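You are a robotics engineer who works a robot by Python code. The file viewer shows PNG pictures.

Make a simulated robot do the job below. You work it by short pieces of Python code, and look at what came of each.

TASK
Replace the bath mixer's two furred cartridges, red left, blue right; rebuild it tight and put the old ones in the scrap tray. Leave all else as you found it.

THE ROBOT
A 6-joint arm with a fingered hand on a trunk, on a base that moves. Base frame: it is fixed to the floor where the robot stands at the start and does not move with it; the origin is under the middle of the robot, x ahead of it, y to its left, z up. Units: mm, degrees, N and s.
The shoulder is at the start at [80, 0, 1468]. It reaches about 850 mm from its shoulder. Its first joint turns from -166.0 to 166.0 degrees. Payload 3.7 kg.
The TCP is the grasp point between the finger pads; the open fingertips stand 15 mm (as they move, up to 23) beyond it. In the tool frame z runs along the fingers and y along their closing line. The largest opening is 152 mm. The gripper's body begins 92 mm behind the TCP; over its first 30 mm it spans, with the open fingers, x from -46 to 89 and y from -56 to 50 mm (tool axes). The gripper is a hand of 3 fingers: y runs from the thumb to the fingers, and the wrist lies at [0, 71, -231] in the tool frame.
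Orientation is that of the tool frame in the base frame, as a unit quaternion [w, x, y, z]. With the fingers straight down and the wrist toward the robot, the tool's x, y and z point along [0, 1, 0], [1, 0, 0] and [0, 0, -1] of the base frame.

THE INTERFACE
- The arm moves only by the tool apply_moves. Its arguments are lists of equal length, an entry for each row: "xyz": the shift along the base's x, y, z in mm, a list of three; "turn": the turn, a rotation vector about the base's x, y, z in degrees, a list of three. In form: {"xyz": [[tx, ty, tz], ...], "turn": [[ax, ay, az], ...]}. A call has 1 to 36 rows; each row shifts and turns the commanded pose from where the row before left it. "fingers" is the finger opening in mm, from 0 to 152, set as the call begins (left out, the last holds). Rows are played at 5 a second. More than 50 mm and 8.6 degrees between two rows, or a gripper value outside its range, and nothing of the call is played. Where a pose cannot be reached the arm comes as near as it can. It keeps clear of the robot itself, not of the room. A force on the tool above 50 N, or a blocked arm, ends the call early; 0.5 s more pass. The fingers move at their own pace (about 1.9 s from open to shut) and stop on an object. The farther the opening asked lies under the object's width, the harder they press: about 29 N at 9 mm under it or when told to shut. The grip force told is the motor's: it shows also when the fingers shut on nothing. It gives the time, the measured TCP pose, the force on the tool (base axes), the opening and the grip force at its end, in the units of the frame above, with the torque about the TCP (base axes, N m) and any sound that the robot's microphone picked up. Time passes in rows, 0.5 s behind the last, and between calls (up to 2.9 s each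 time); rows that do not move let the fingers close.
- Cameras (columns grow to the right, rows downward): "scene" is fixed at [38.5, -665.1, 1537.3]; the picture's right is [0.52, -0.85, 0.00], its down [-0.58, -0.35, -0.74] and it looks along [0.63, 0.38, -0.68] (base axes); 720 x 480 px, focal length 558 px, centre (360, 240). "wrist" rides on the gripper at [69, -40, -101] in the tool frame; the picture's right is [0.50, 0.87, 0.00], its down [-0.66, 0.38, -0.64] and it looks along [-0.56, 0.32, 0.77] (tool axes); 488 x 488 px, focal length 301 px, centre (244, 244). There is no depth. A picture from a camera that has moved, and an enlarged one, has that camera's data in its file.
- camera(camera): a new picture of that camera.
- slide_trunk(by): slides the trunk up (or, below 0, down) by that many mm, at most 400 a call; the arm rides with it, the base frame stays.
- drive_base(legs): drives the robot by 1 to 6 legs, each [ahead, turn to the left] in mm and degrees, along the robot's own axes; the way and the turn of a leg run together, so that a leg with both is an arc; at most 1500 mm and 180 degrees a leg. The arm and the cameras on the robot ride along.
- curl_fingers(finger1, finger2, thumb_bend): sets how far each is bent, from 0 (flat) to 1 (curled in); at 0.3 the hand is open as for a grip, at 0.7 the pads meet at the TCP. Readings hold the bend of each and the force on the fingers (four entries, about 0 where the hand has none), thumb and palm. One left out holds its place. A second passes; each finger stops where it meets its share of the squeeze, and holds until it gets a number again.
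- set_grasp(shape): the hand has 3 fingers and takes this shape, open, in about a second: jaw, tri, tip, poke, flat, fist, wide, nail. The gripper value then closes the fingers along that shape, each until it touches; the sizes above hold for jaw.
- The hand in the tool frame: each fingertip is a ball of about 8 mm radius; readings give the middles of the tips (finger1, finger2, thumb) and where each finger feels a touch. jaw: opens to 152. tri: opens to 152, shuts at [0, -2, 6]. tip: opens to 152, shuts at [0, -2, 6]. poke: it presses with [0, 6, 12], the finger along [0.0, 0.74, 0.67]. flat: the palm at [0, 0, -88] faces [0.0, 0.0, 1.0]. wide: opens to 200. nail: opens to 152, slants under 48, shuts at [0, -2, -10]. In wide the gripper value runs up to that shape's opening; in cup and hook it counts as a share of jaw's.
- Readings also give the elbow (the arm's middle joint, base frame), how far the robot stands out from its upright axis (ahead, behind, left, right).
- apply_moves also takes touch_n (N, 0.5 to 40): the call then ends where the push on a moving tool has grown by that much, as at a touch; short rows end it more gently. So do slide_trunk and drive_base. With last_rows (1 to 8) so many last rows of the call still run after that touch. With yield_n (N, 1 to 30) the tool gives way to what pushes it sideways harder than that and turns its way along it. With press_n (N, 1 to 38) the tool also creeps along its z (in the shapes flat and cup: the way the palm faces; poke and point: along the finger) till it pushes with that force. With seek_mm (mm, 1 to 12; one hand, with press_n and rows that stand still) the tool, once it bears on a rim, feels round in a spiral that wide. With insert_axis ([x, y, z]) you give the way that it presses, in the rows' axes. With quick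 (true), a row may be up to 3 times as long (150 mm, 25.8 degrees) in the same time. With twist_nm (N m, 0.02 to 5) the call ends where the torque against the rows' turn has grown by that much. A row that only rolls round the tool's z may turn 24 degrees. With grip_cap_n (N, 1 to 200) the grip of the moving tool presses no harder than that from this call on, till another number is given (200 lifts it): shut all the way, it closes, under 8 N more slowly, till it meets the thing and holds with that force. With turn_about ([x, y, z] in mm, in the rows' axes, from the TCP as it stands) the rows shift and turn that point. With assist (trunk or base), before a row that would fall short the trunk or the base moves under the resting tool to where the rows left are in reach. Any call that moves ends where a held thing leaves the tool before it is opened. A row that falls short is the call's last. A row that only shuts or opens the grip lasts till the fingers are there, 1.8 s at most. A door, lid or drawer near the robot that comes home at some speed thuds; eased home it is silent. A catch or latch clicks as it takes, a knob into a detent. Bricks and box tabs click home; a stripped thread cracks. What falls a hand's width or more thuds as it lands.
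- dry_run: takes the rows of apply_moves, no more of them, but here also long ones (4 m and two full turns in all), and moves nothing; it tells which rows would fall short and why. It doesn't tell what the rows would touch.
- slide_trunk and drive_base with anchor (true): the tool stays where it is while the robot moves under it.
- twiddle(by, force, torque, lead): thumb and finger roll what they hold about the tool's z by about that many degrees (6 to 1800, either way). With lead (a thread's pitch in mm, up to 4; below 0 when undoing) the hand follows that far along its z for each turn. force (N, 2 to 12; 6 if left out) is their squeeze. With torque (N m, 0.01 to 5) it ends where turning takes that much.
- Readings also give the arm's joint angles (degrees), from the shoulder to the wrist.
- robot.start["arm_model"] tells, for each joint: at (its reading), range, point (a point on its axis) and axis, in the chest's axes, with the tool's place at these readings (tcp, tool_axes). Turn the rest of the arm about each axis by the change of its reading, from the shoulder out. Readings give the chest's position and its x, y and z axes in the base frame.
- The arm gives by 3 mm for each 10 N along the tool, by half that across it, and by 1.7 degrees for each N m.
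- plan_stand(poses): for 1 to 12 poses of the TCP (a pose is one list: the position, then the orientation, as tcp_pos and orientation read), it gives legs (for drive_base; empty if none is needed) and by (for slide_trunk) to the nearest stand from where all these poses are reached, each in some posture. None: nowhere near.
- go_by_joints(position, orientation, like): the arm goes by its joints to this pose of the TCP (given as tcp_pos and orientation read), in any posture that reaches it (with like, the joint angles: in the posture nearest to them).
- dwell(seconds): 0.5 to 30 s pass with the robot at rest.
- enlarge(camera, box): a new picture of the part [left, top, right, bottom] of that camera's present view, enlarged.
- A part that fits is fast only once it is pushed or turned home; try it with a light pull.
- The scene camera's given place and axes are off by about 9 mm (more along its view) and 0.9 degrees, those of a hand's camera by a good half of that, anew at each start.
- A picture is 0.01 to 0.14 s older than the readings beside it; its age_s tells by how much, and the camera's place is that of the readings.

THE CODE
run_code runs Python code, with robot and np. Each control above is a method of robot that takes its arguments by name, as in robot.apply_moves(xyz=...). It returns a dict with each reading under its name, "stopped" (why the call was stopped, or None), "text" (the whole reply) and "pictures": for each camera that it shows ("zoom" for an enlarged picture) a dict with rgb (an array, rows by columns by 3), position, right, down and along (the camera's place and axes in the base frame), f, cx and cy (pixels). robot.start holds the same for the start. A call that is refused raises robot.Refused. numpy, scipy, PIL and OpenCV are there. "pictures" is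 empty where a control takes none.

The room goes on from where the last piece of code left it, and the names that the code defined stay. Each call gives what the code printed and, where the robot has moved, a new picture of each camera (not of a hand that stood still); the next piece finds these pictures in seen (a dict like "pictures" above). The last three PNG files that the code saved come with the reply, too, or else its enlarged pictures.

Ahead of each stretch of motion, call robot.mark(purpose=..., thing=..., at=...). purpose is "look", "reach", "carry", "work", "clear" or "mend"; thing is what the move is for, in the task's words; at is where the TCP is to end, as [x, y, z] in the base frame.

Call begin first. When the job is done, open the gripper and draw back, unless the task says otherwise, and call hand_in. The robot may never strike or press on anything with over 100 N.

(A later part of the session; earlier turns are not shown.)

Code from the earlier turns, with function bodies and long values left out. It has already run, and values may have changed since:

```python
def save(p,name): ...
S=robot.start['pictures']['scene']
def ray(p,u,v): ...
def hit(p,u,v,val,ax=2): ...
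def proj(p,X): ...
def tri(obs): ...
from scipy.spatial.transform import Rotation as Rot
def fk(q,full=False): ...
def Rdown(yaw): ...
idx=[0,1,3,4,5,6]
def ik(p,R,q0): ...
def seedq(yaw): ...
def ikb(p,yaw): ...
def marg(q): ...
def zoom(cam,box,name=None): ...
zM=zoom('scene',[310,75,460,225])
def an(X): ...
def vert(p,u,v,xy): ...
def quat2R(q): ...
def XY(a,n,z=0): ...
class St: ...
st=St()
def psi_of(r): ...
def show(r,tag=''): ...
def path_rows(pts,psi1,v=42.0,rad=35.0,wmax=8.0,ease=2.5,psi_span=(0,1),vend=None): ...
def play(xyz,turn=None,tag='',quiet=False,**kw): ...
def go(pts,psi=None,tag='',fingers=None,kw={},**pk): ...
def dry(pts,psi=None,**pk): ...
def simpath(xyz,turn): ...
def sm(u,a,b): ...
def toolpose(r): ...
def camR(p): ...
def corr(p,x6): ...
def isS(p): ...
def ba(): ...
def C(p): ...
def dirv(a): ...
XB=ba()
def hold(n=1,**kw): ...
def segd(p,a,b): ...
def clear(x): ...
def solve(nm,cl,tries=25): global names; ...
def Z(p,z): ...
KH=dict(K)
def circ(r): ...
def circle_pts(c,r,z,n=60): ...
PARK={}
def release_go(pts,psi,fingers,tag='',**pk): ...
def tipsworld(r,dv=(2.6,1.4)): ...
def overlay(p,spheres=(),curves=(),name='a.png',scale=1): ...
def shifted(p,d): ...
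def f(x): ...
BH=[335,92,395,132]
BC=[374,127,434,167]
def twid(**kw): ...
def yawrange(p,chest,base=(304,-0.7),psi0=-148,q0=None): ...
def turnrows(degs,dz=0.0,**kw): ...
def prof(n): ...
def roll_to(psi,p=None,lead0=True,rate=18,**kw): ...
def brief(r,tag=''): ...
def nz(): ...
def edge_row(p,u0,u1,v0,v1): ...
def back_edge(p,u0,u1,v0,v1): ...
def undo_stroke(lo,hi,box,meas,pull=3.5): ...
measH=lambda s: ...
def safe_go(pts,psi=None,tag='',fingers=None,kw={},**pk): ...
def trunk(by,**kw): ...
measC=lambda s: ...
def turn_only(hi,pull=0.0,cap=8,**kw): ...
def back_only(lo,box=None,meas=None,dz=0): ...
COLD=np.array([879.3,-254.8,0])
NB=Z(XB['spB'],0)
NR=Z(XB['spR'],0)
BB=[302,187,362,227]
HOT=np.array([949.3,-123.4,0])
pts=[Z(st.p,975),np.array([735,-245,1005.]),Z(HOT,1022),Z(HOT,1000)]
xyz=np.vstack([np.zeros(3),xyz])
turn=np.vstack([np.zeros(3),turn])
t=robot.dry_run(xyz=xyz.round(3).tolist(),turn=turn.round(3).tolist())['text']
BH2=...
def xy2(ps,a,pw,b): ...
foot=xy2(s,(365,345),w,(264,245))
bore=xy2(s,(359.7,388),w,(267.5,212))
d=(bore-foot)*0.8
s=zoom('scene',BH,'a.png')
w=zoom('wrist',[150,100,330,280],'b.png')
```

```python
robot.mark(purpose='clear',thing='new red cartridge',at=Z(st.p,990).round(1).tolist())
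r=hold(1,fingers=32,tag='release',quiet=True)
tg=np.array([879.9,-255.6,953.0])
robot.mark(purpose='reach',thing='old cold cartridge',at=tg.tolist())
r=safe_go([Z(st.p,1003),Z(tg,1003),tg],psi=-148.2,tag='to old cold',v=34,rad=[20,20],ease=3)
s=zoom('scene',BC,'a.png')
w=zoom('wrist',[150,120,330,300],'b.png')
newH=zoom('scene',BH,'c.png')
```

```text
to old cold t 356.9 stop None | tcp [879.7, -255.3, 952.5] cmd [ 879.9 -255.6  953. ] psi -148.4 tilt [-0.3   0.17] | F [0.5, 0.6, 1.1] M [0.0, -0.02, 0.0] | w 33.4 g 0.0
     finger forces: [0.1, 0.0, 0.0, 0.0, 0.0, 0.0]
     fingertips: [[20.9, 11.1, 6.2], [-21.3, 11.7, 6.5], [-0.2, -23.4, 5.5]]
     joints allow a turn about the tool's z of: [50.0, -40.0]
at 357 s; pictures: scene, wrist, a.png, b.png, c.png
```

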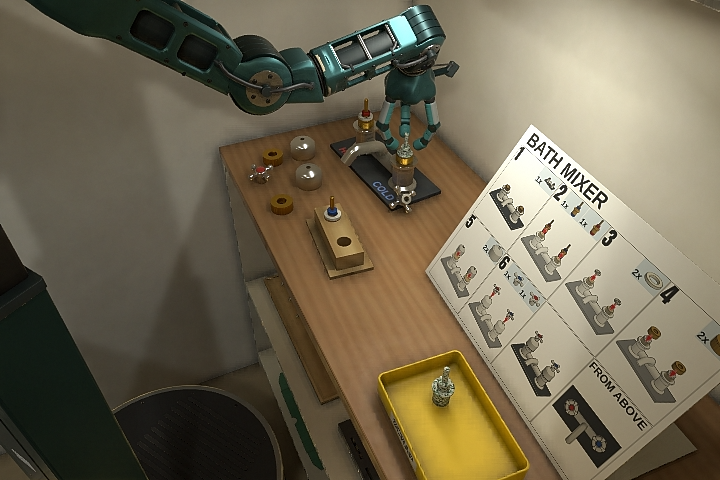

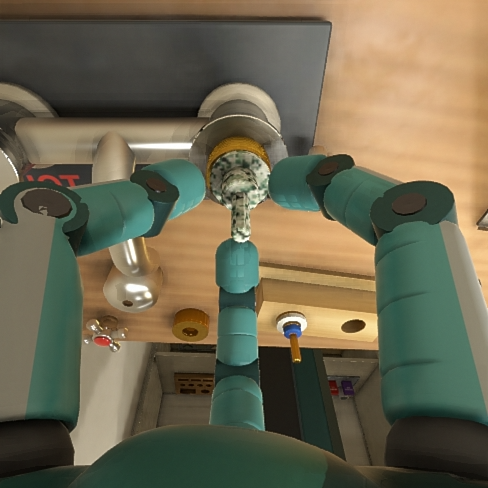

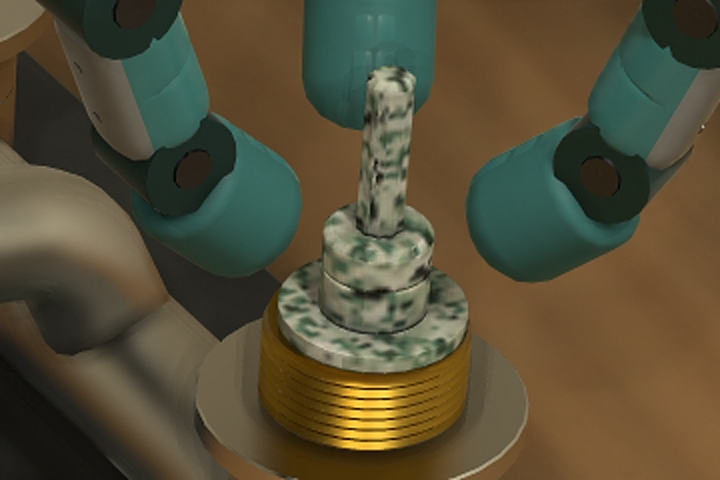

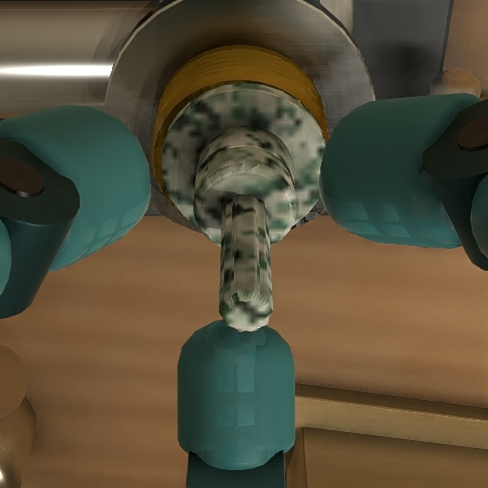

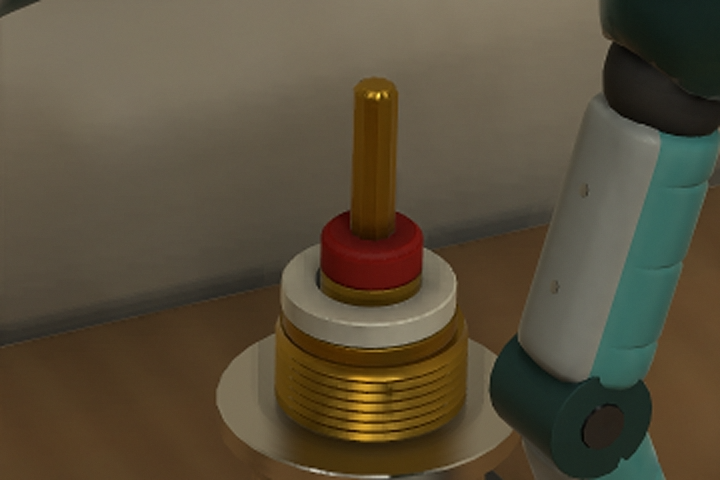

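```python
b0=hit(C(S),426,272,827);b1=hit(C(S),560,480,827);e=(b0-b1)/np.linalg.norm(b0-b1)
o,dd=ray(C(S),531,125);top=o+dd*((b0-o)@e)/(dd@e);print('sheet top-left',an(top),an(b0))
r=hold(1,fingers=0,grip_cap_n=13,tag='grip spindle'); print(circ(r))
TR2=XY(672,-238)
robot.mark(purpose='carry',thing='old cold cartridge to the scrap tray',at=Z(TR2,899).round(1).tolist())
p0=st.p+[-0.3,0.3,0]
pts=[Z(p0,1022),Z(XY(745,60),985),Z(XY(650,-190),990),Z(TR2,975),Z(TR2,908)]
pts=[Z(p0,1022),Z(XY(745,60),990),Z(TR2,1008),Z(TR2,908)]
xyz,turn=path_rows(pts,-224,v=42,rad=[22,80,16],ease=4.5,psi_span=(0.08,0.8))
xyz=np.vstack([np.zeros(3),xyz]);turn=np.vstack([np.zeros(3),turn])
print((st.p+np.cumsum(xyz,0)).round())
t=robot.dry_run(xyz=xyz.round(3).tolist(),turn=turn.round(3).tolist())['text'];print(t)
```

```text
sheet top-left [ 949.     42.73 1094.08] [802.4   50.75 827.  ]
grip spindle t 358.7 stop None | tcp [880.0, -255.1, 952.3] cmd [ 879.9 -255.6  953. ] psi -148.4 tilt [-0.3   0.17] | F [-0.3, -0.2, -0.4] M [0.0, 0.01, 0.01] | w 5.5 g 9.1
     mean force: [0.09, -0.25, 0.13]
     finger forces: [8.6, 7.8, 0.0, 0.0, 6.9, 0.0]
     fingertips: [[9.4, 5.2, 6.3], [-8.6, 5.3, 6.0], [0.6, -9.3, 5.1]]
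     touch: [[4.1, 3.0, 5.5], [-2.8, 2.7, 6.2], [0.1, -3.5, 5.2]]
     joints allow a turn about the tool's z of: [50.0, -40.0]
(array([0.38, 0.76]), np.float64(10.059389143552709), array([ 879.52, -255.8 ,  946.5 ]))
[[ 880. -256.  953.]
 [ 880. -256.  960.]
 [ 880. -255.  980.]
 [ 877. -257. 1010.]
 [ 845. -272. 1017.]
 [ 809. -290. 1012.]
 [ 774. -307. 1007.]
 [ 738. -324. 1002.]
 [ 703. -342.  998.]
 [ 669. -364.  995.]
 [ 637. -387.  995.]
 [ 605. -412.  995.]
 [ 575. -437.  997.]
 [ 545. -463.  998.]
 [ 515. -490. 1001.]
 [ 486. -517. 1003.]
 [ 456. -544. 1005.]
 [ 427. -570. 1002.]
 [ 424. -573.  965.]
 [ 424. -573.  935.]
 [ 424. -573.  915.]
 [ 424. -573.  908.]]
every row is in reach
fingertips at the last pose, as now bent (base frame): [[415.0, -575.0, 901.0], [428.0, -562.0, 901.0], [432.0, -578.0, 902.0]]
at 359 s; pictures: scene, wrist
```

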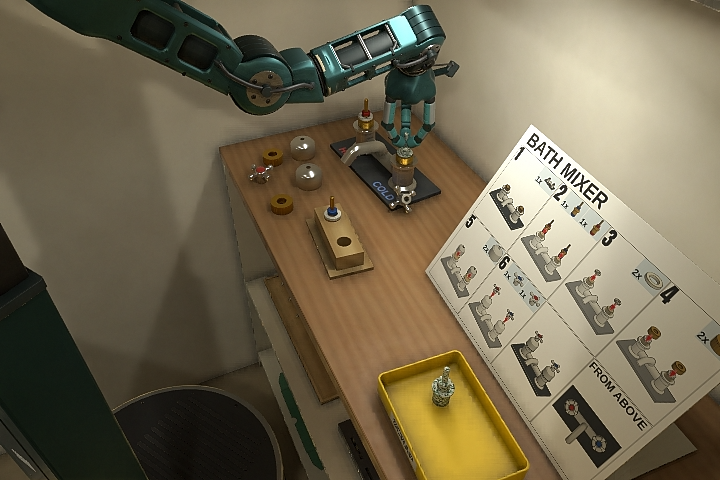

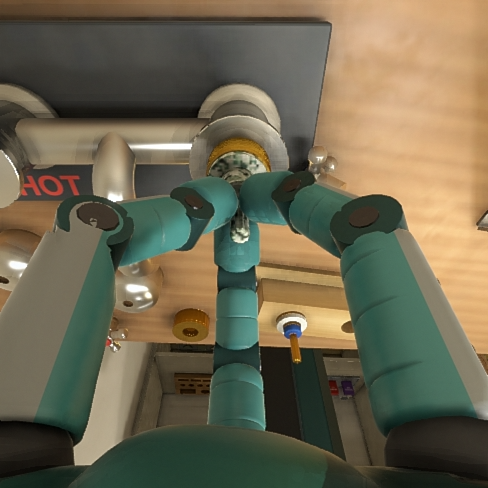

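```python
r=play(xyz[1:],turn[1:],'carry old')
if not r['stopped']:
    r=play([[0,0,-2.5]]*7,tag='touch down',touch_n=2.5)
s=zoom('scene',[400,360,520,440],'a.png')
emptyC=zoom('scene',BC,'b.png')
```

```text
carry old t 363.4 stop None | tcp [424.7, -572.5, 907.9] cmd [ 424.03 -573.09  908.  ] psi 136.0 tilt [-0.07  0.47] | F [0.0, -0.6, -1.0] M [0.0, -0.01, 0.03] | w 4.6 g 13.1
     finger forces: [11.8, 10.8, 0.1, 0.1, 10.7, 0.0]
     fingertips: [[9.4, 5.2, 6.3], [-8.0, 4.9, 6.1], [0.7, -8.5, 5.3]]
     touch: [[5.1, 2.5, 5.6], [-3.7, 1.7, 6.4], [0.1, -3.5, 4.5]]
     joints allow a turn about the tool's z of: [30.0, -30.0]
touch down t 365.1 stop stopped in row 6: the force on the tool changed by as much as was asked; the commanded pose now lies on the row's line, as far along as the tool got | tcp [425.9, -572.8, 899.0] cmd [ 425.9 -572.8  899. ] psi 135.9 tilt [-0.07  0.47] | F [-0.3, -0.3, 1.2] M [-0.01, 0.05, -0.05] | w 4.8 g 12.7
     finger forces: [12.4, 11.6, 0.1, 0.0, 11.6, 0.1]
     fingertips: [[9.4, 5.2, 6.3], [-8.2, 5.1, 5.5], [0.7, -8.5, 5.3]]
     touch: [[5.2, 2.7, 6.5], [-3.3, 2.6, 4.8], [0.0, -3.3, 4.1]]
     joints allow a turn about the tool's z of: [30.0, -20.0]
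     stopped in row 6: the force on the tool changed by as much as was asked; the commanded pose now lies on the row's line, as far along as the tool got
at 365 s; pictures: scene, wrist, a.png, b.png
```

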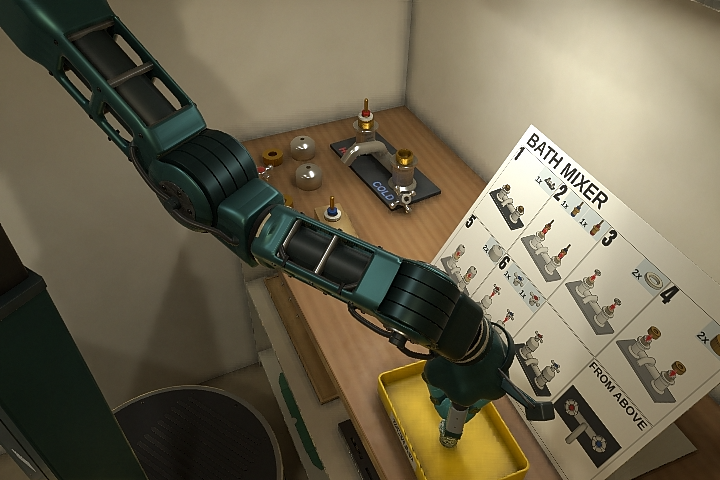

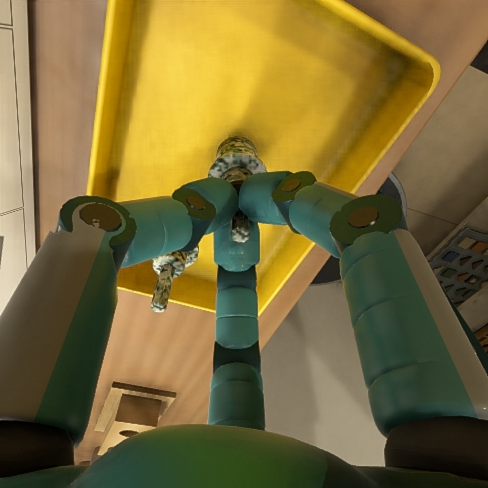

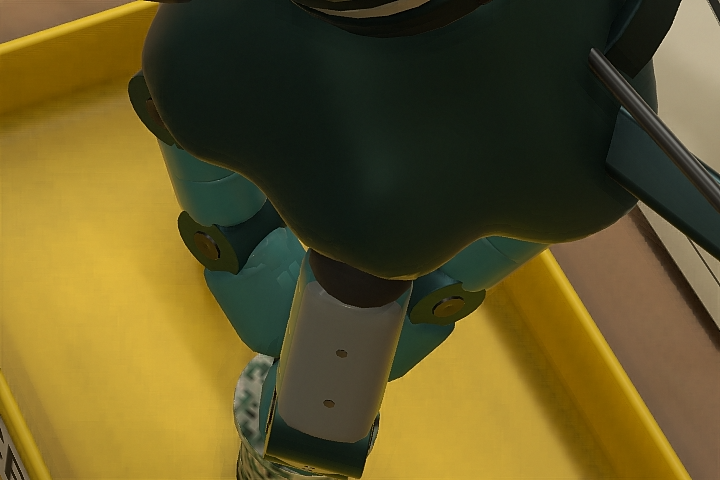

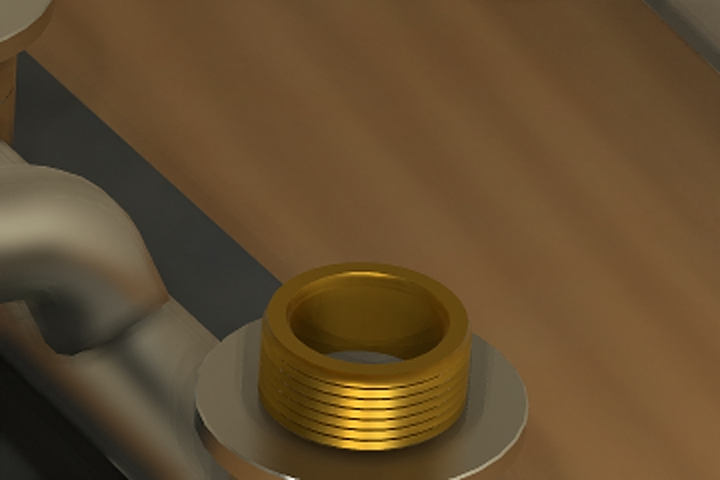

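```python
hb=KH['bore']-KH['cen'];hb/=np.linalg.norm(hb)
nrm=np.cross(KH['top']-KH['low'],KH['right']-KH['cen']);nrm/=-np.linalg.norm(nrm);hb=(hb+nrm)/np.linalg.norm(hb+nrm)
hu=KH['top']-KH['low'];hu-=hb*(hu@hb);hu/=np.linalg.norm(hu);hv=np.cross(hb,hu);hc=KH['cen']
print(hb,hu,hv)
def handspheres(rt):
    """rt: reported tip radius"""
    out=[];k=(rt-10)/14
    chain=[(rt+3.0,6.8,10.5),(27+11*k,-5,12),(43+7*k,-39,12),(40,-88,13)]
    for a in (30,150,270):
        e=np.array([np.cos(np.radians(a)),np.sin(np.radians(a))])
        for (r0,z0,s0),(r1,z1,s1) in zip(chain[:-1],chain[1:]):
            for t in np.linspace(0,1,5)[:-1]: out.append([*(e*(r0+(r1-r0)*t)),z0+(z1-z0)*t,s0+(s1-s0)*t])
        out.append([*(e*36),-108,22])
    out+=[[0,0,-128,45],[0,20,-170,45],[0,71,-231,60],[75,-43,-108,22],[55,-32,-118,14]]
    return np.array(out)
def dcyl(P,c,r,z0,z1):
    dr=np.linalg.norm(P[:,:2]-c[:2],axis=1)-r;dz=np.maximum(z0-P[:,2],P[:,2]-z1)
    return np.where((dr>0)|(dz>0),np.hypot(np.maximum(dr,0),np.maximum(dz,0)),np.maximum(dr,dz))
def dseg(P,a,b,r):
    a=np.array(a,float);b=np.array(b,float);t=np.clip((P-a)@(b-a)/((b-a)@(b-a)),0,1);return np.linalg.norm(P-a-t[:,None]*(b-a),axis=1)-r
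def dbox(P,c,ex,h,z1):
    ey=np.array([-ex[1],ex[0],0]);q=np.c_[np.abs((P-c)@ex)-h[0],np.abs((P-c)@ey)-h[1],P[:,2]-z1]
    return np.linalg.norm(np.maximum(q,0),axis=1)+np.minimum(q.max(1),0)
MID=(HOT+COLD)/2;FW=dirv(152)
def envd(P):
    D=[P[:,2]-827,dbox(P,MID,dirv(-28),(60,130),838)]
    for c in (HOT,COLD): D+=[dcyl(P,c,27,893,932),dcyl(P,c,19,838,942),dcyl(P,c,27,838,845),dcyl(P,c,4,900,962)]
    D+=[dcyl(P,HOT,30,942,975),dseg(P,Z(HOT,862),Z(COLD,862),13),dseg(P,Z(MID,865),Z(MID+FW*15,895),13),dseg(P,Z(MID+FW*15,895),Z(MID+FW*70,898),13),dseg(P,Z(MID+FW*70,898),Z(MID+FW*95,878),13)]
    sc_=Z((XB['st_fl']+XB['st_nr'])/2,0);ex=Z(XB['st_fl']-XB['st_nl'],0);ex/=np.linalg.norm(ex)
    D+=[dbox(P,sc_,ex,(25,70),867),dbox(P,sc_,ex,(41,80),833)]
    return np.min(D,axis=0)
def handled(P,skip_top=True):
    D=[dseg(P,hc-hb*1,hc+hb*14,10.5),dseg(P,hc+hv*24,hc-hv*24,6),dseg(P,hc,hc-hu*24,6)]
    return np.min(D,axis=0)
def Rlean(az,th,roll):
    ax=np.cross([0,0,1],dirv(az));return Rot.from_rotvec(ax*np.radians(th)).as_matrix()@Rdown(roll)
G=hc+hu*23.5
HS=handspheres(22);HS2=handspheres(12)
res=[]
for az in range(60,150,10):
  for th in range(35,75,5):
    for roll in range(-360,0,10):
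        R=Rlean(az,th,roll);p=G-R[:,2]*6.3
        al=np.degrees(np.arccos(R[:,2]@hb))
        if al>100: continue
        ce=min((envd(p+H[:,:3]@R.T)-H[:,3]).min() for H in (HS,HS2));ch=min((handled(p+H[:,:3]@R.T)-H[:,3]).min() for H in (HS,HS2))
        if ce>4 and ch>1: res.append((az,th,roll,round(al),round(np.degrees(np.arccos(-R[:,2]@hu))),round(ce,1),round(ch,1)))
print(len(res))
res.sort(key=lambda x:-(min(x[5],12)+min(x[6],4)*1.5-0.25*x[4]-0.3*max(0,x[3]-88)))
for x in res[:30]: print(x)
```

```text
[-0.48 -0.6   0.64] [0.13 0.68 0.72] [-0.87  0.43 -0.24]
0
at 365 s; pictures: none, as the robot has not moved
```

```python
res=[]
for az in range(50,160,10):
  for th in range(25,80,5):
    for roll in range(-360,0,10):
        R=Rlean(az,th,roll);p=G-R[:,2]*6.3
        al=np.degrees(np.arccos(R[:,2]@hb))
        if al>106: continue
        E=envd(p+HS[:,:3]@R.T)-HS[:,3];ce=min(E.min(),(envd(p+HS2[:,:3]@R.T)-HS2[:,3]).min())
        ch=min((handled(p+H[:,:3]@R.T)-H[:,3]).min() for H in (HS,HS2))
        res.append((az,th,roll,round(al),round(np.degrees(np.arccos(-R[:,2]@hu))),round(float(ce),1),round(float(ch),1),int(E.argmin())))
res.sort(key=lambda x:-min(x[5],x[6]+3))
for x in res[:25]: print(x)
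print(max(x[5] for x in res),max(x[6] for x in res))
```

```text
(100, 35, -360, 104, 16, 4.3, 2.6, 21)
(100, 35, -240, 104, 16, 4.3, 2.6, 34)
(100, 35, -120, 104, 16, 4.3, 2.6, 8)
(110, 40, -360, 104, 21, 8.3, 0.7, 0)
(110, 40, -240, 104, 21, 8.3, 0.7, 13)
(110, 40, -120, 104, 21, 8.3, 0.7, 26)
(100, 35, -250, 104, 16, 3.1, 2.8, 17)
(100, 35, -130, 104, 16, 3.1, 2.8, 30)
(100, 35, -10, 104, 16, 3.1, 2.8, 4)
(110, 45, -360, 100, 22, 7.1, 0.0, 1)
(110, 45, -240, 100, 22, 7.1, 0.0, 14)
(110, 45, -120, 100, 22, 7.1, 0.0, 27)
(100, 40, -250, 100, 14, 2.9, 2.1, 17)
(100, 40, -130, 100, 14, 2.9, 2.1, 30)
(100, 40, -10, 100, 14, 2.9, 2.1, 4)
(90, 30, -250, 105, 15, 2.7, 2.5, 17)
(90, 30, -130, 105, 15, 2.7, 2.5, 30)
(90, 30, -10, 105, 15, 2.7, 2.5, 4)
(90, 35, -250, 101, 11, 2.5, 3.6, 17)
(90, 35, -130, 101, 11, 2.5, 3.6, 30)
(90, 35, -10, 101, 11, 2.5, 3.6, 4)
(100, 45, -250, 96, 15, 2.5, 1.4, 17)
(100, 45, -130, 96, 15, 2.5, 1.4, 30)
(100, 45, -10, 96, 15, 2.5, 1.4, 4)
(110, 40, -250, 104, 21, 4.0, -0.5, 17)
9.7 5.2
at 365 s; pictures: none, as the robot has not moved
```

```python
def envd(P,cart=True):
    D=[P[:,2]-827,dbox(P,MID,dirv(-28),(60,130),838)]
    for c in (HOT,COLD):
        D+=[dcyl(P,c,27,892,897),dcyl(P,c,20,838,896),dcyl(P,c,27,838,843),dcyl(P,c,17,890,916)]
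        if cart or c is HOT: D+=[dcyl(P,c,16,900,924),dcyl(P,c,9,900,932),dcyl(P,c,4,900,962)]
    D+=[dseg(P,Z(HOT,862),Z(COLD,862),13),dseg(P,Z(MID,865),Z(MID+FW*15,895),13),dseg(P,Z(MID+FW*15,895),Z(MID+FW*70,898),13),dseg(P,Z(MID+FW*70,898),Z(MID+FW*95,878),13)]
    sc_=Z((XB['st_fl']+XB['st_nr'])/2,0);ex=Z(XB['st_fl']-XB['st_nl'],0);ex/=np.linalg.norm(ex)
    D+=[dbox(P,sc_,ex,(25,70),867),dbox(P,sc_,ex,(41,80),833)]
    for k,(rr,h) in dict(sC=(27,870),sH=(27,870),nC=(22,848),nH=(22,848)).items(): D.append(dcyl(P,PARK[k]['c'],rr,820,h))
    D.append(dcyl(P,PARK['hH']['tcp']+12*dirv(32),31,820,860))
    return np.min(D,axis=0)
for cart in (True,False):
  res=[]
  for az in range(50,140,10):
    for th in range(30,70,5):
      for roll in range(-120,0,10):
        R=Rlean(az,th,roll);p=G-R[:,2]*6.3
        al=np.degrees(np.arccos(R[:,2]@hb))
        if al>101: continue
        E=(envd(p+HS[:,:3]@R.T,cart)-HS[:,3])[:-2];ce=min(E.min(),(envd(p+HS2[:,:3]@R.T,cart)-HS2[:,3])[:-2].min())
        ch=min((handled(p+H[:,:3]@R.T)-H[:,3]).min() for H in (HS,HS2))
        res.append((az,th,roll,round(al),round(np.degrees(np.arccos(-R[:,2]@hu))),round(float(ce),1),round(float(ch),1),int(E.argmin())))
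  res.sort(key=lambda x:-min(x[5],2*x[6]+3))
  print(cart);[print(x) for x in res[:12]]
# check the spout and bridge model against the picture
overlay(zM,[(Z(MID,865),13),(Z(MID+FW*15,895),13),(Z(MID+FW*70,898),13),(Z(MID+FW*95,878),13),(Z(COLD*0.75+HOT*0.25,862),13)],[circle_pts(COLD,20,870),circle_pts(COLD,27,840)],'a.png')
```

```text
True
(100, 40, -120, 100, 14, 7.5, 2.4, 30)
(90, 35, -120, 101, 11, 7.4, 3.7, 30)
(90, 40, -120, 96, 8, 6.2, 3.7, 26)
(100, 45, -120, 96, 15, 5.8, 2.1, 38)
(80, 35, -120, 98, 9, 5.4, 4.1, 9)
(100, 40, -110, 100, 14, 4.5, 1.5, 5)
(100, 45, -110, 96, 15, 3.8, 1.5, 4)
(110, 45, -120, 100, 22, 7.7, 0.0, 29)
(90, 35, -110, 101, 11, 2.8, 2.7, 8)
(110, 45, -110, 100, 22, 6.6, -0.1, 26)
(80, 40, -120, 94, 4, 2.4, 5.0, 9)
(110, 50, -110, 96, 23, 4.9, -0.3, 30)
False
(100, 40, -120, 100, 14, 7.5, 2.4, 30)
(90, 35, -120, 101, 11, 7.4, 3.7, 30)
(80, 35, -120, 98, 9, 6.4, 4.1, 26)
(90, 40, -120, 96, 8, 6.2, 3.7, 26)
(100, 45, -120, 96, 15, 5.8, 2.1, 38)
(60, 30, -120, 100, 18, 5.1, 1.7, 31)
(80, 40, -120, 94, 4, 4.5, 5.0, 26)
(100, 40, -110, 100, 14, 4.5, 1.5, 5)
(70, 35, -120, 96, 10, 3.9, 3.3, 26)
(100, 45, -110, 96, 15, 3.8, 1.5, 4)
(110, 45, -120, 100, 22, 7.7, 0.0, 29)
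(50, 30, -120, 100, 22, 3.0, -0.1, 35)
at 365 s; pictures: a.png
```

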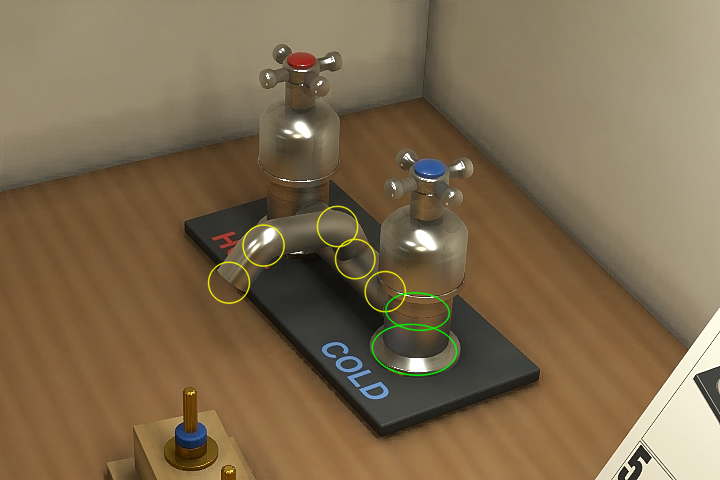

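```python
CH=np.array([303.5,0.3,1384.0])
def iks(p,R,chest=CH,n=14,seed=0):
    rs=np.random.RandomState(seed);sol=[]
    for i in range(n):
        q0=np.array([rs.uniform(0,50),rs.uniform(0,60),0,rs.uniform(30,120),rs.uniform(-150,150),rs.uniform(-110,50),rs.uniform(-170,170)])
        q,e=ik(p-chest,R,q0)
        if e<0.5 and not any(np.abs(q-s_).max()<3 for s_ in sol): sol.append(q)
    return sol
print('now',st.r['joint angles'])
for roll in (-120,-240,0):
    R=Rlean(90,40,roll);p=G-R[:,2]*6.3
    print('pick roll',roll,[q[idx].round().astype(int).tolist() for q in iks(p,R)],'b in tool',R.T@hb)
BLK=Z((NB+NR)/2,0)
def placeR(Rp,az,tilt=0):
    bt=Rp.T@hb   # b in tool
    zt=np.array([0,0,1.]);h=zt-bt*(zt@bt);h/=np.linalg.norm(h)
    Mt=np.column_stack([bt,h,np.cross(bt,h)]);dn=np.array([0,0,-1.]);hw=dirv(az)
    Mw=np.column_stack([dn,hw,np.cross(dn,hw)]);R=Mw@Mt.T
    return Rot.from_rotvec(np.cross([0,0,1],hw)*np.radians(tilt)).as_matrix()@R
for roll in (-120,-240,0):
  Rp=Rlean(90,40,roll);pp=G-Rp[:,2]*6.3;ct=Rp.T@(hc-pp)
  for nm,c in (('block',Z(BLK,891)),('tap',Z(COLD,975))):
    for az in (-120,-90,-60,-30,0,30,60):
        R=placeR(Rp,az,8 if nm=='block' else 0);p=c-R@ct
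        sol=iks(p,R,n=8)
        print(roll,nm,az,'wrist',(p+R@[0,71,-231]).round(),[q[idx].round().astype(int).tolist() for q in sol])
```

```text
now [91.0, 44.0, 0.0, 46.4, 31.4, -64.6, 126.0]
pick roll -120 [[22, 25, 73, 4, -79, 91]] b in tool [ 0.02  0.99 -0.11]
pick roll -240 [[10, 21, 61, -79, -60, -108]] b in tool [ 0.85 -0.52 -0.11]
pick roll 0 [] b in tool [-0.87 -0.48 -0.11]
-120 block -120 wrist [798. -11. 830.] []
-120 block -90 wrist [667.  24. 830.] []
-120 block -60 wrist [536. -11. 830.] [[5, -7, 52, -139, -98, -35]]
-120 block -30 wrist [ 440. -108.  830.] [[62, -12, 56, 156, -89, 23]]
-120 block 0 wrist [ 405. -239.  830.] []
-120 block 30 wrist [ 440. -370.  830.] []
-120 block 60 wrist [ 536. -466.  830.] []
-120 tap -120 wrist [1005.  -37.  878.] []
-120 tap -90 wrist [879.  -3. 878.] []
-120 tap -60 wrist [753. -37. 878.] []
-120 tap -30 wrist [ 661. -130.  878.] []
-120 tap 0 wrist [ 628. -255.  878.] []
-120 tap 30 wrist [ 662. -381.  878.] []
-120 tap 60 wrist [ 754. -473.  878.] []
-240 block -120 wrist [848. -43. 938.] []
-240 block -90 wrist [726.  21. 938.] []
-240 block -60 wrist [588.  15. 938.] [[-4, -12, 86, -67, -93, 42]]
-240 block -30 wrist [472. -58. 938.] [[34, -27, 96, -84, -30, 30], [34, -27, 96, 96, 30, -150]]
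-240 block 0 wrist [ 408. -180.  938.] [[82, -16, 89, 77, -44, -158], [82, -16, 89, -103, 44, 22]]
-240 block 30 wrist [ 413. -317.  938.] [[85, 8, 65, 73, -73, -169]]
-240 block 60 wrist [ 487. -434.  938.] []
-240 tap -120 wrist [1062.  -56.  986.] []
-240 tap -90 wrist [938.   9. 986.] []
-240 tap -60 wrist [798.   3. 986.] [[0, 24, 51, -75, -91, 44]]
-240 tap -30 wrist [681. -72. 986.] [[14, 2, 82, -76, -51, 24], [14, 2, 82, 104, 51, -156]]
-240 tap 0 wrist [ 616. -196.  986.] [[40, 2, 83, 31, -11, -93], [40, 2, 83, -149, 11, 87]]
-240 tap 30 wrist [ 622. -336.  986.] [[55, 23, 52, 83, -48, -158], [55, 23, 52, -97, 48, 22]]
-240 tap 60 wrist [ 697. -454.  986.] []
0 block -120 wrist [741.  18. 935.] []
0 block -90 wrist [603.  21. 935.] [[-5, -9, 83, -77, -56, 165]]
0 block -60 wrist [482. -46. 935.] [[25, -27, 95, -42, 3, 110], [25, -27, 95, 137, -3, -70]]
0 block -30 wrist [ 410. -164.  935.] [[81, -18, 90, 72, -82, -38]]
0 block 0 wrist [ 408. -303.  935.] [[85, 5, 68, 60, -112, -51], [-95, -63, 68, -121, -68, -116]]
0 block 30 wrist [ 475. -424.  935.] []
0 block 60 wrist [ 593. -495.  935.] []
0 tap -120 wrist [955.   5. 983.] []
0 tap -90 wrist [815.   8. 983.] [[-1, 29, 42, -88, -54, 168], [-1, 29, 42, 92, 54, -12]]
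0 tap -60 wrist [692. -59. 983.] [[11, 4, 80, -63, -15, 128], [11, 4, 80, 117, 15, -52]]
0 tap -30 wrist [ 619. -179.  983.] [[37, 1, 84, 77, -43, -21], [37, 1, 84, -103, 43, 159]]
0 tap 0 wrist [ 616. -319.  983.] [[54, 20, 58, 78, -86, -39]]
0 tap 30 wrist [ 684. -442.  983.] []
0 tap 60 wrist [ 804. -515.  983.] []
at 365 s; pictures: none, as the robot has not moved
```

```python
robot.mark(purpose='clear',thing='old cold cartridge',at=Z(st.p,945).round(1).tolist())
r=hold(1,fingers=30,tag='release',quiet=True)
tg=np.array([689.3,-211.6,905.5])
robot.mark(purpose='reach',thing='new blue cartridge',at=tg.tolist())
r=safe_go([Z(st.p,962),Z(tg,958),tg],psi=-168,tag='to new blue',v=42,rad=[16,20],ease=3,psi_span=(0.15,0.85))
s=zoom('scene',BB,'a.png')
w=zoom('wrist',[150,120,330,300],'b.png')
```

```text
to new blue t 370.1 stop None | tcp [688.3, -209.4, 903.4] cmd [ 689.3 -211.6  905.5] psi -167.8 tilt [-0.23 -0.11] | F [0.3, -0.1, 0.1] M [0.01, 0.0, 0.01] | w 29.3 g 0.1
     finger forces: [0.1, 0.1, 0.0, 0.0, 0.1, 0.0]
     fingertips: [[19.0, 10.9, 6.1], [-20.0, 11.3, 6.5], [-0.4, -23.4, 5.0]]
     joints allow a turn about the tool's z of: [40.0, -40.0]
at 370 s; pictures: scene, wrist, a.png, b.png
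```

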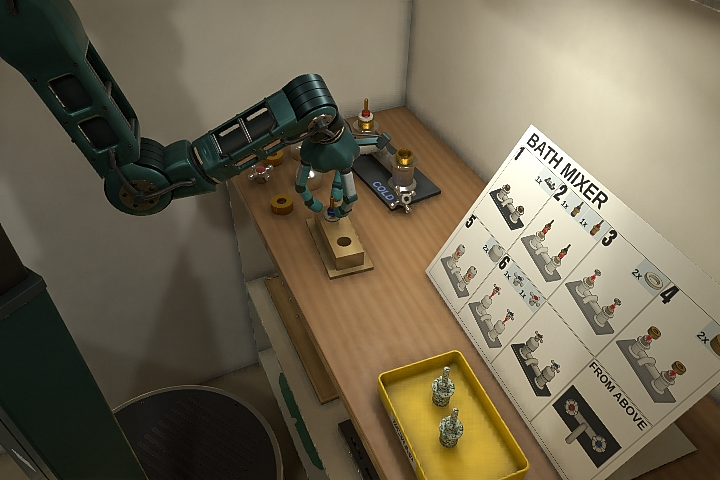

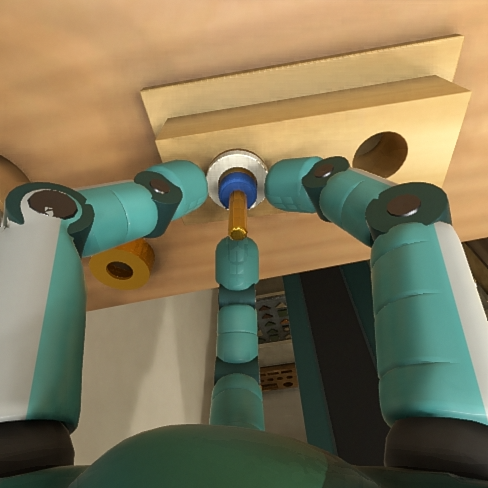

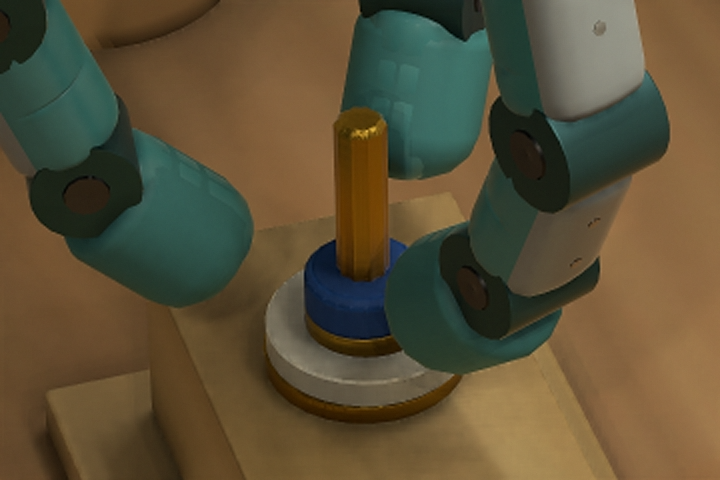

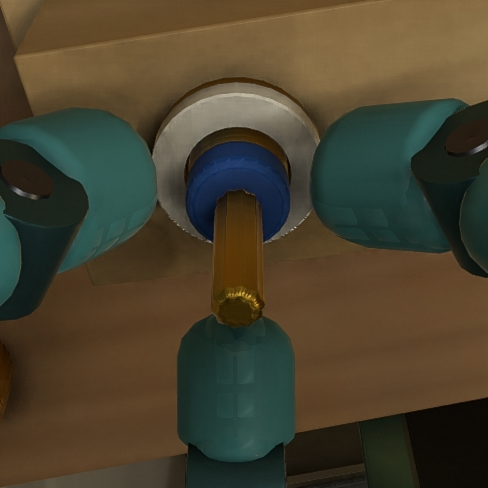

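```python
r=play([2.3*dirv(-55)+[0,0,1.8]],tag='settle',quiet=True);brief(r)
r=hold(1,fingers=0,grip_cap_n=14,tag='grip spindle'); print(circ(r))
ok=r['gripper_width']<9 and max(t[2] for t in r['touch'])<9
w=zoom('wrist',[150,100,330,280],'c.png')
if ok:
    robot.mark(purpose='carry',thing='new blue cartridge',at=Z(COLD,953).round(1).tolist())
    pts=[Z(st.p,978),Z(COLD,1018),Z(COLD,996)]
    xyz,turn=path_rows(pts,-148.2,v=27,rad=[22,14],ease=5,psi_span=(0.35,0.9))
    xyz=np.vstack([np.zeros(3),xyz]);turn=np.vstack([np.zeros(3),turn])
    print((st.p+np.cumsum(xyz,0)).round())
    t=robot.dry_run(xyz=xyz.round(3).tolist(),turn=turn.round(3).tolist())['text'];print(t)
    if t.startswith('every'):
        r=play(xyz,turn,'carry blue')
        BC2=[369,113,441,161]
        s=zoom('scene',BC2,'a.png')
        w=zoom('wrist',[170,90,300,220],'b.png')
```

```text
t 370.6 tcp [689.4, -212.0, 906.2] psi -167.8 F [0.5, 0.5, -0.3] Mz -0.01 w 29.3 g 0.1 c [-0.6 -0.6] []
grip spindle t 372.1 stop None | tcp [689.4, -212.0, 906.1] cmd [ 690.62 -213.48  907.3 ] psi -167.8 tilt [-0.23 -0.11] | F [0.7, 0.1, 0.6] M [0.05, 0.02, 0.01] | w 3.2 g 9.7
     mean force: [0.04, -0.07, 0.08]
     finger forces: [6.1, 6.5, 0.0, 0.1, 6.3, 0.1]
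     fingertips: [[9.1, 5.9, 5.7], [-9.4, 4.7, 6.6], [0.7, -9.5, 5.4]]
     touch: [[4.2, 3.8, 6.5], [-3.2, 2.0, 6.5], [-0.2, -3.1, 6.1]]
     joints allow a turn about the tool's z of: [40.0, -40.0]
(array([0.14, 0.8 ]), np.float64(10.310260105202493), array([ 688.63, -212.32,  900.2 ]))
[[ 691. -213.  907.]
 [ 691. -213.  911.]
 [ 691. -213.  923.]
 [ 691. -213.  942.]
 [ 693. -214.  965.]
 [ 712. -218.  981.]
 [ 737. -224.  988.]
 [ 762. -229.  993.]
 [ 787. -235.  998.]
 [ 812. -240. 1004.]
 [ 836. -245. 1009.]
 [ 859. -250. 1013.]
 [ 876. -254. 1011.]
 [ 879. -255. 1000.]
 [ 879. -255.  996.]]
every row is in reach
fingertips at the last pose, as now bent (base frame): [[879.0, -265.0, 989.0], [869.0, -249.0, 989.0], [886.0, -249.0, 989.0]]
carry blue t 375.5 stop None | tcp [878.8, -253.3, 995.3] cmd [ 879.3 -254.8  996. ] psi -148.2 tilt [0.11 0.2 ] | F [-0.8, -0.9, -1.2] M [-0.02, -0.02, 0.02] | w 3.5 g 13.7
     finger forces: [12.7, 11.9, 0.0, 0.0, 12.1, 0.1]
     fingertips: [[9.3, 5.3, 5.4], [-8.3, 4.8, 6.2], [0.1, -7.7, 6.4]]
     touch: [[5.4, 3.3, 4.9], [-2.7, 3.1, 5.9], [1.1, -2.8, 6.3]]
     joints allow a turn about the tool's z of: [50.0, -50.0]
at 376 s; pictures: scene, wrist, c.png, a.png, b.png
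```

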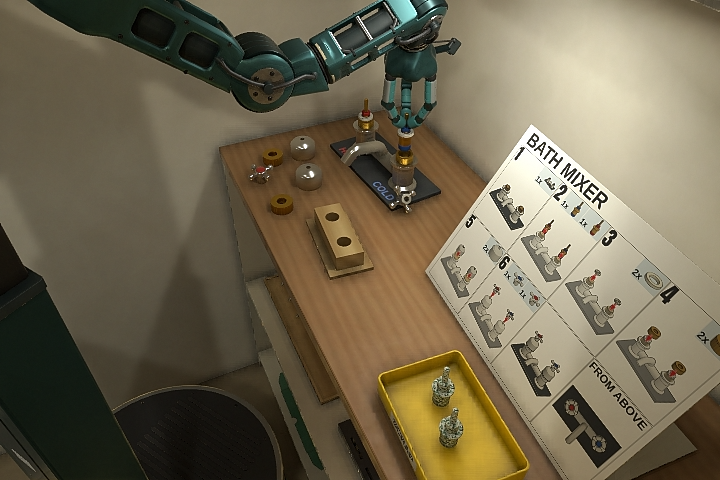

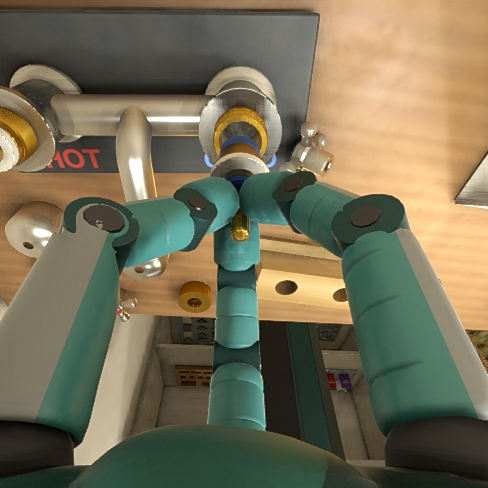

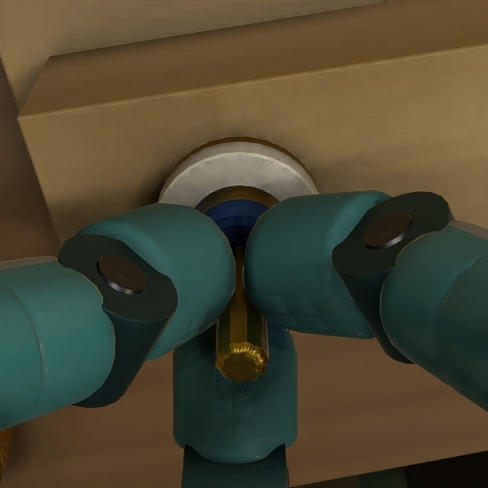

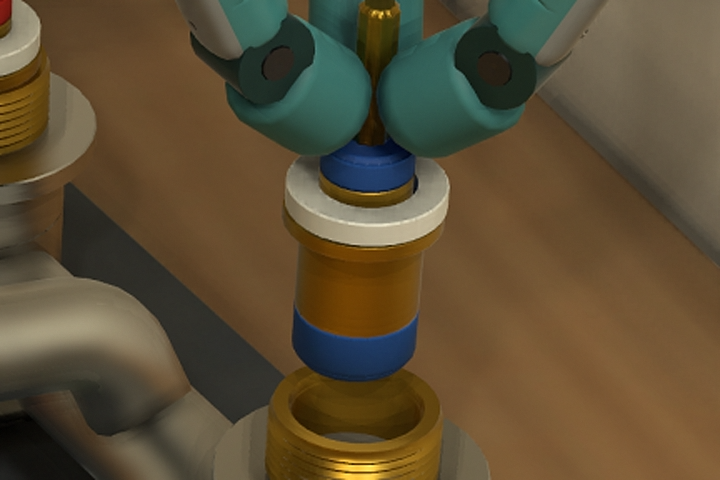

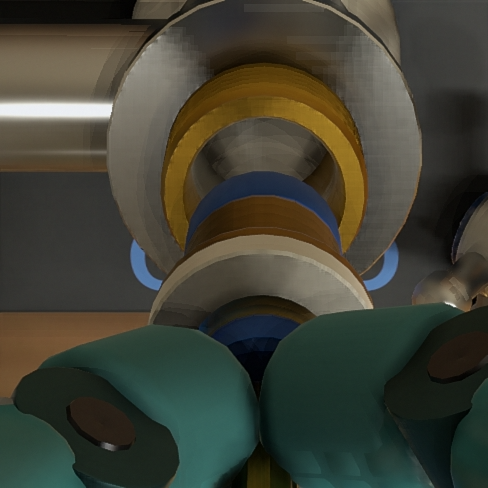

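```python
foot=xy2(s,(354,345),w,(264,242));bore=xy2(s,(356.5,405),w,(265,185));print(foot,bore,bore-foot)
d=(bore-foot)*0.8
r=play([[d[0]*0.7,d[1]*0.7,-2.5],[d[0]*0.3,d[1]*0.3,-3]]+[[0,0,-2.8]]*5+[[0,0,-4]]*5+[[0,0,-1.8]]*6,tag='insert',touch_n=4)
s=zoom('scene',BC,'a.png')
w=zoom('wrist',[150,100,330,280],'b.png')
```

```text
[ 877.5  -254.56] [ 878.92 -255.51] [ 1.42 -0.94]
insert t 379.4 stop stopped in row 17: the force on the tool changed by as much as was asked; the commanded pose now lies on the row's line, as far along as the tool got | tcp [880.0, -254.1, 953.6] cmd [ 880.  -254.1  953.6] psi -148.2 tilt [0.11 0.2 ] | F [1.2, 0.2, 2.2] M [0.03, 0.01, 0.0] | w 3.4 g 14.6
     finger forces: [14.5, 12.9, 0.0, 0.0, 13.1, 0.1]
     fingertips: [[9.3, 5.3, 5.4], [-8.3, 4.8, 6.2], [0.1, -7.7, 6.4]]
     touch: [[4.8, 2.9, 4.7], [-2.4, 2.8, 5.4], [0.7, -2.9, 5.7]]
     joints allow a turn about the tool's z of: [50.0, -40.0]
     stopped in row 17: the force on the tool changed by as much as was asked; the commanded pose now lies on the row's line, as far along as the tool got
at 379 s; pictures: scene, wrist, a.png, b.png
```

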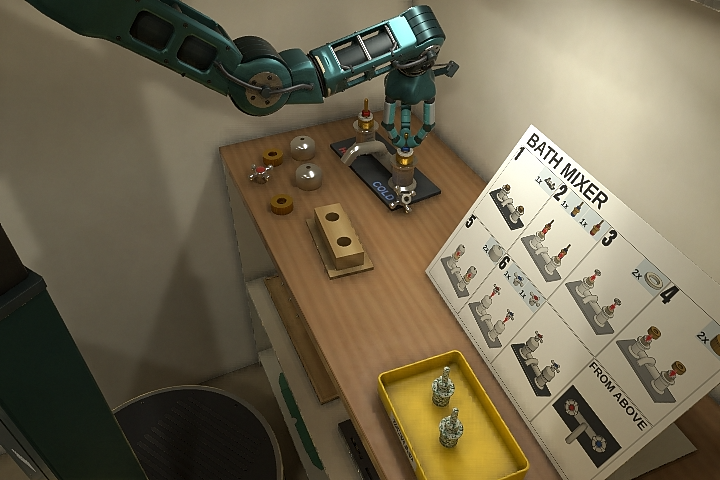

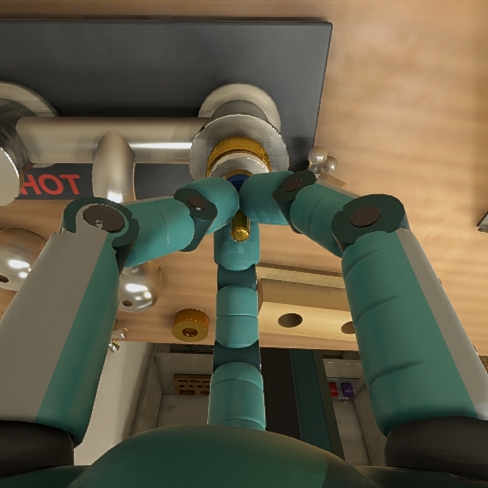

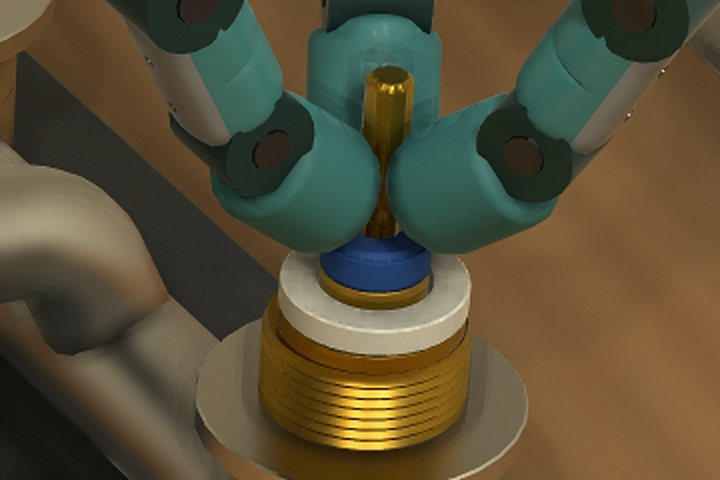

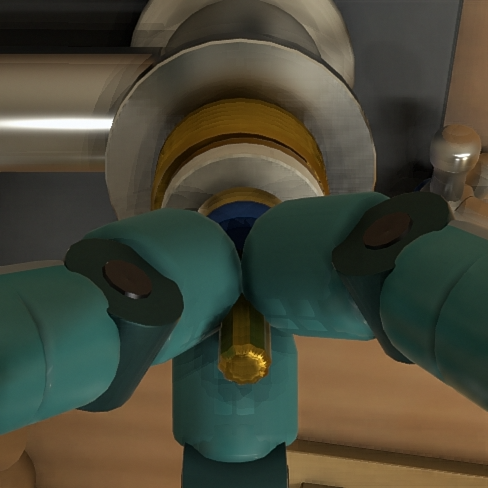

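```python
from scipy.spatial.transform import Slerp
Rp=Rlean(90,40,-120);pp=G-Rp[:,2]*6.3;ct=Rp.T@(hc-pp);bt=Rp.T@hb;ut=Rp.T@hu
print(pp,ct,bt,ut)
qp=iks(pp,Rp)[0]
for spot in ((680,0),(700,10),(720,20)):
  c=XY(*spot)
  az0=np.degrees(np.arctan2(c[1],c[0]-383))
  for beta in (20,26):
    R=placeR(Rp,az0,beta);hand_tilt=np.degrees(np.arccos(-R[2,2]))
    zc=827+23*np.cos(np.radians(beta))+9.5*np.sin(np.radians(beta))
    p=Z(c,zc)-R@ct
    out=[]
    for H in (0,60,120,180,240):
        q,e=ik(p+[0,0,H]-CH,R,np.array([-az0,0,0,100,0,40,0]))
        out.append((H,q[idx].round().astype(int).tolist(),round(e)))
    print(spot,round(az0),beta,round(hand_tilt),p.round(),out)
```

```text
[ 825.19 -266.75  873.83] [-2.08  2.61 29.56] [ 0.02  0.99 -0.11] [ 0.09 -0.11 -0.99]
(680, 0) -65 20 76 [ 550. -356.  861.] [(0, [70, -14, 71, -7, 55, -172], 19), (60, [69, -18, 83, -6, 51, -172], 7), (120, [68, -22, 101, -6, 38, -172], 6), (180, [67, -25, 115, -6, 26, -172], 4), (240, [66, -25, 128, -6, 12, -172], 2)]
(680, 0) -65 26 70 [ 550. -357.  864.] [(0, [69, -14, 72, -7, 52, -172], 8), (60, [68, -20, 92, -6, 39, -172], 6), (120, [67, -23, 108, -6, 26, -172], 4), (180, [66, -25, 122, -6, 13, -172], 2), (240, [65, -24, 134, -79, 0, -100], 0)]
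(700, 10) -62 20 76 [ 571. -359.  861.] [(0, [67, -12, 69, -6, 55, -172], 19), (60, [66, -16, 82, -6, 50, -172], 8), (120, [66, -20, 99, -6, 37, -172], 6), (180, [65, -22, 114, -6, 25, -172], 4), (240, [64, -22, 127, -6, 12, -172], 2)]
(700, 10) -62 26 70 [ 571. -360.  864.] [(0, [67, -12, 71, -7, 52, -172], 8), (60, [66, -18, 90, -6, 38, -172], 6), (120, [65, -21, 106, -6, 25, -172], 4), (180, [64, -23, 120, -6, 13, -172], 3), (240, [62, -21, 132, -26, -1, -153], 0)]
(720, 20) -60 20 76 [ 592. -363.  861.] [(0, [64, -10, 67, -6, 55, -172], 18), (60, [64, -14, 81, -6, 50, -172], 8), (120, [63, -18, 98, -6, 37, -172], 6), (180, [62, -20, 113, -6, 24, -172], 4), (240, [61, -20, 125, -6, 11, -172], 2)]
(720, 20) -60 26 70 [ 593. -364.  864.] [(0, [64, -10, 69, -7, 51, -172], 9), (60, [63, -16, 89, -6, 37, -172], 6), (120, [62, -19, 105, -6, 25, -172], 4), (180, [61, -20, 119, -6, 12, -172], 3), (240, [60, -19, 131, -16, -2, -163], 0)]
at 379 s; pictures: none, as the robot has not moved
```

```python
c=XY(700,10);az0=np.degrees(np.arctan2(c[1],c[0]-383))
for daz in (-45,-30,-15,15,30,45):
    R=placeR(Rp,az0+daz,24);zc=827+23*np.cos(np.radians(24))+9.5*np.sin(np.radians(24));p=Z(c,zc)-R@ct
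    for H in (0,80,160):
        print(daz,H,'wrist',an(p+R@[0,71,-231]).round(),[q[idx].round().astype(int).tolist() for q in iks(p+[0,0,H],R,n=8)])
```

```text
-45 0 wrist [621. 267. 866.] [[24, 19, 27, -111, -101, -46]]
-45 80 wrist [621. 267. 866.] [[24, 5, 70, -113, -90, -73]]
-45 160 wrist [621. 267. 866.] [[24, 2, 92, -112, -83, -90]]
-30 0 wrist [557. 238. 866.] [[29, 2, 53, -123, -84, -47]]
-30 80 wrist [557. 238. 866.] [[29, -7, 83, -119, -73, -66]]
-30 160 wrist [557. 238. 866.] [[29, -10, 104, -113, -65, -83]]
-15 0 wrist [503. 193. 866.] [[41, -8, 64, -142, -66, -32]]
-15 80 wrist [503. 193. 866.] [[41, -16, 91, 45, 52, 133], [41, -16, 91, -135, -52, -47]]
-15 160 wrist [503. 193. 866.] [[41, -19, 111, 58, 41, 115], [41, -19, 111, -122, -41, -65]]
15 0 wrist [438.  70. 866.] [[84, -7, 64, 143, -66, 34]]
15 80 wrist [438.  70. 866.] [[84, -15, 91, 135, -51, 49], [84, -15, 91, -45, 51, -131]]
15 160 wrist [438.  70. 866.] [[84, -18, 111, 122, -40, 67], [84, -18, 111, -58, 40, -113]]
30 0 wrist [431.   1. 866.] [[96, 2, 53, 124, -83, 49]]
30 80 wrist [431.   1. 866.] [[96, -7, 83, 119, -71, 68]]
30 160 wrist [431.   1. 866.] [[96, -9, 104, 113, -63, 85]]
45 0 wrist [443. -69. 866.] [[100, 20, 26, 111, -100, 47]]
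45 80 wrist [443. -69. 866.] [[100, 5, 70, 114, -89, 75]]
45 160 wrist [443. -69. 866.] [[100, 2, 92, 112, -81, 92]]
at 379 s; pictures: none, as the robot has not moved
```

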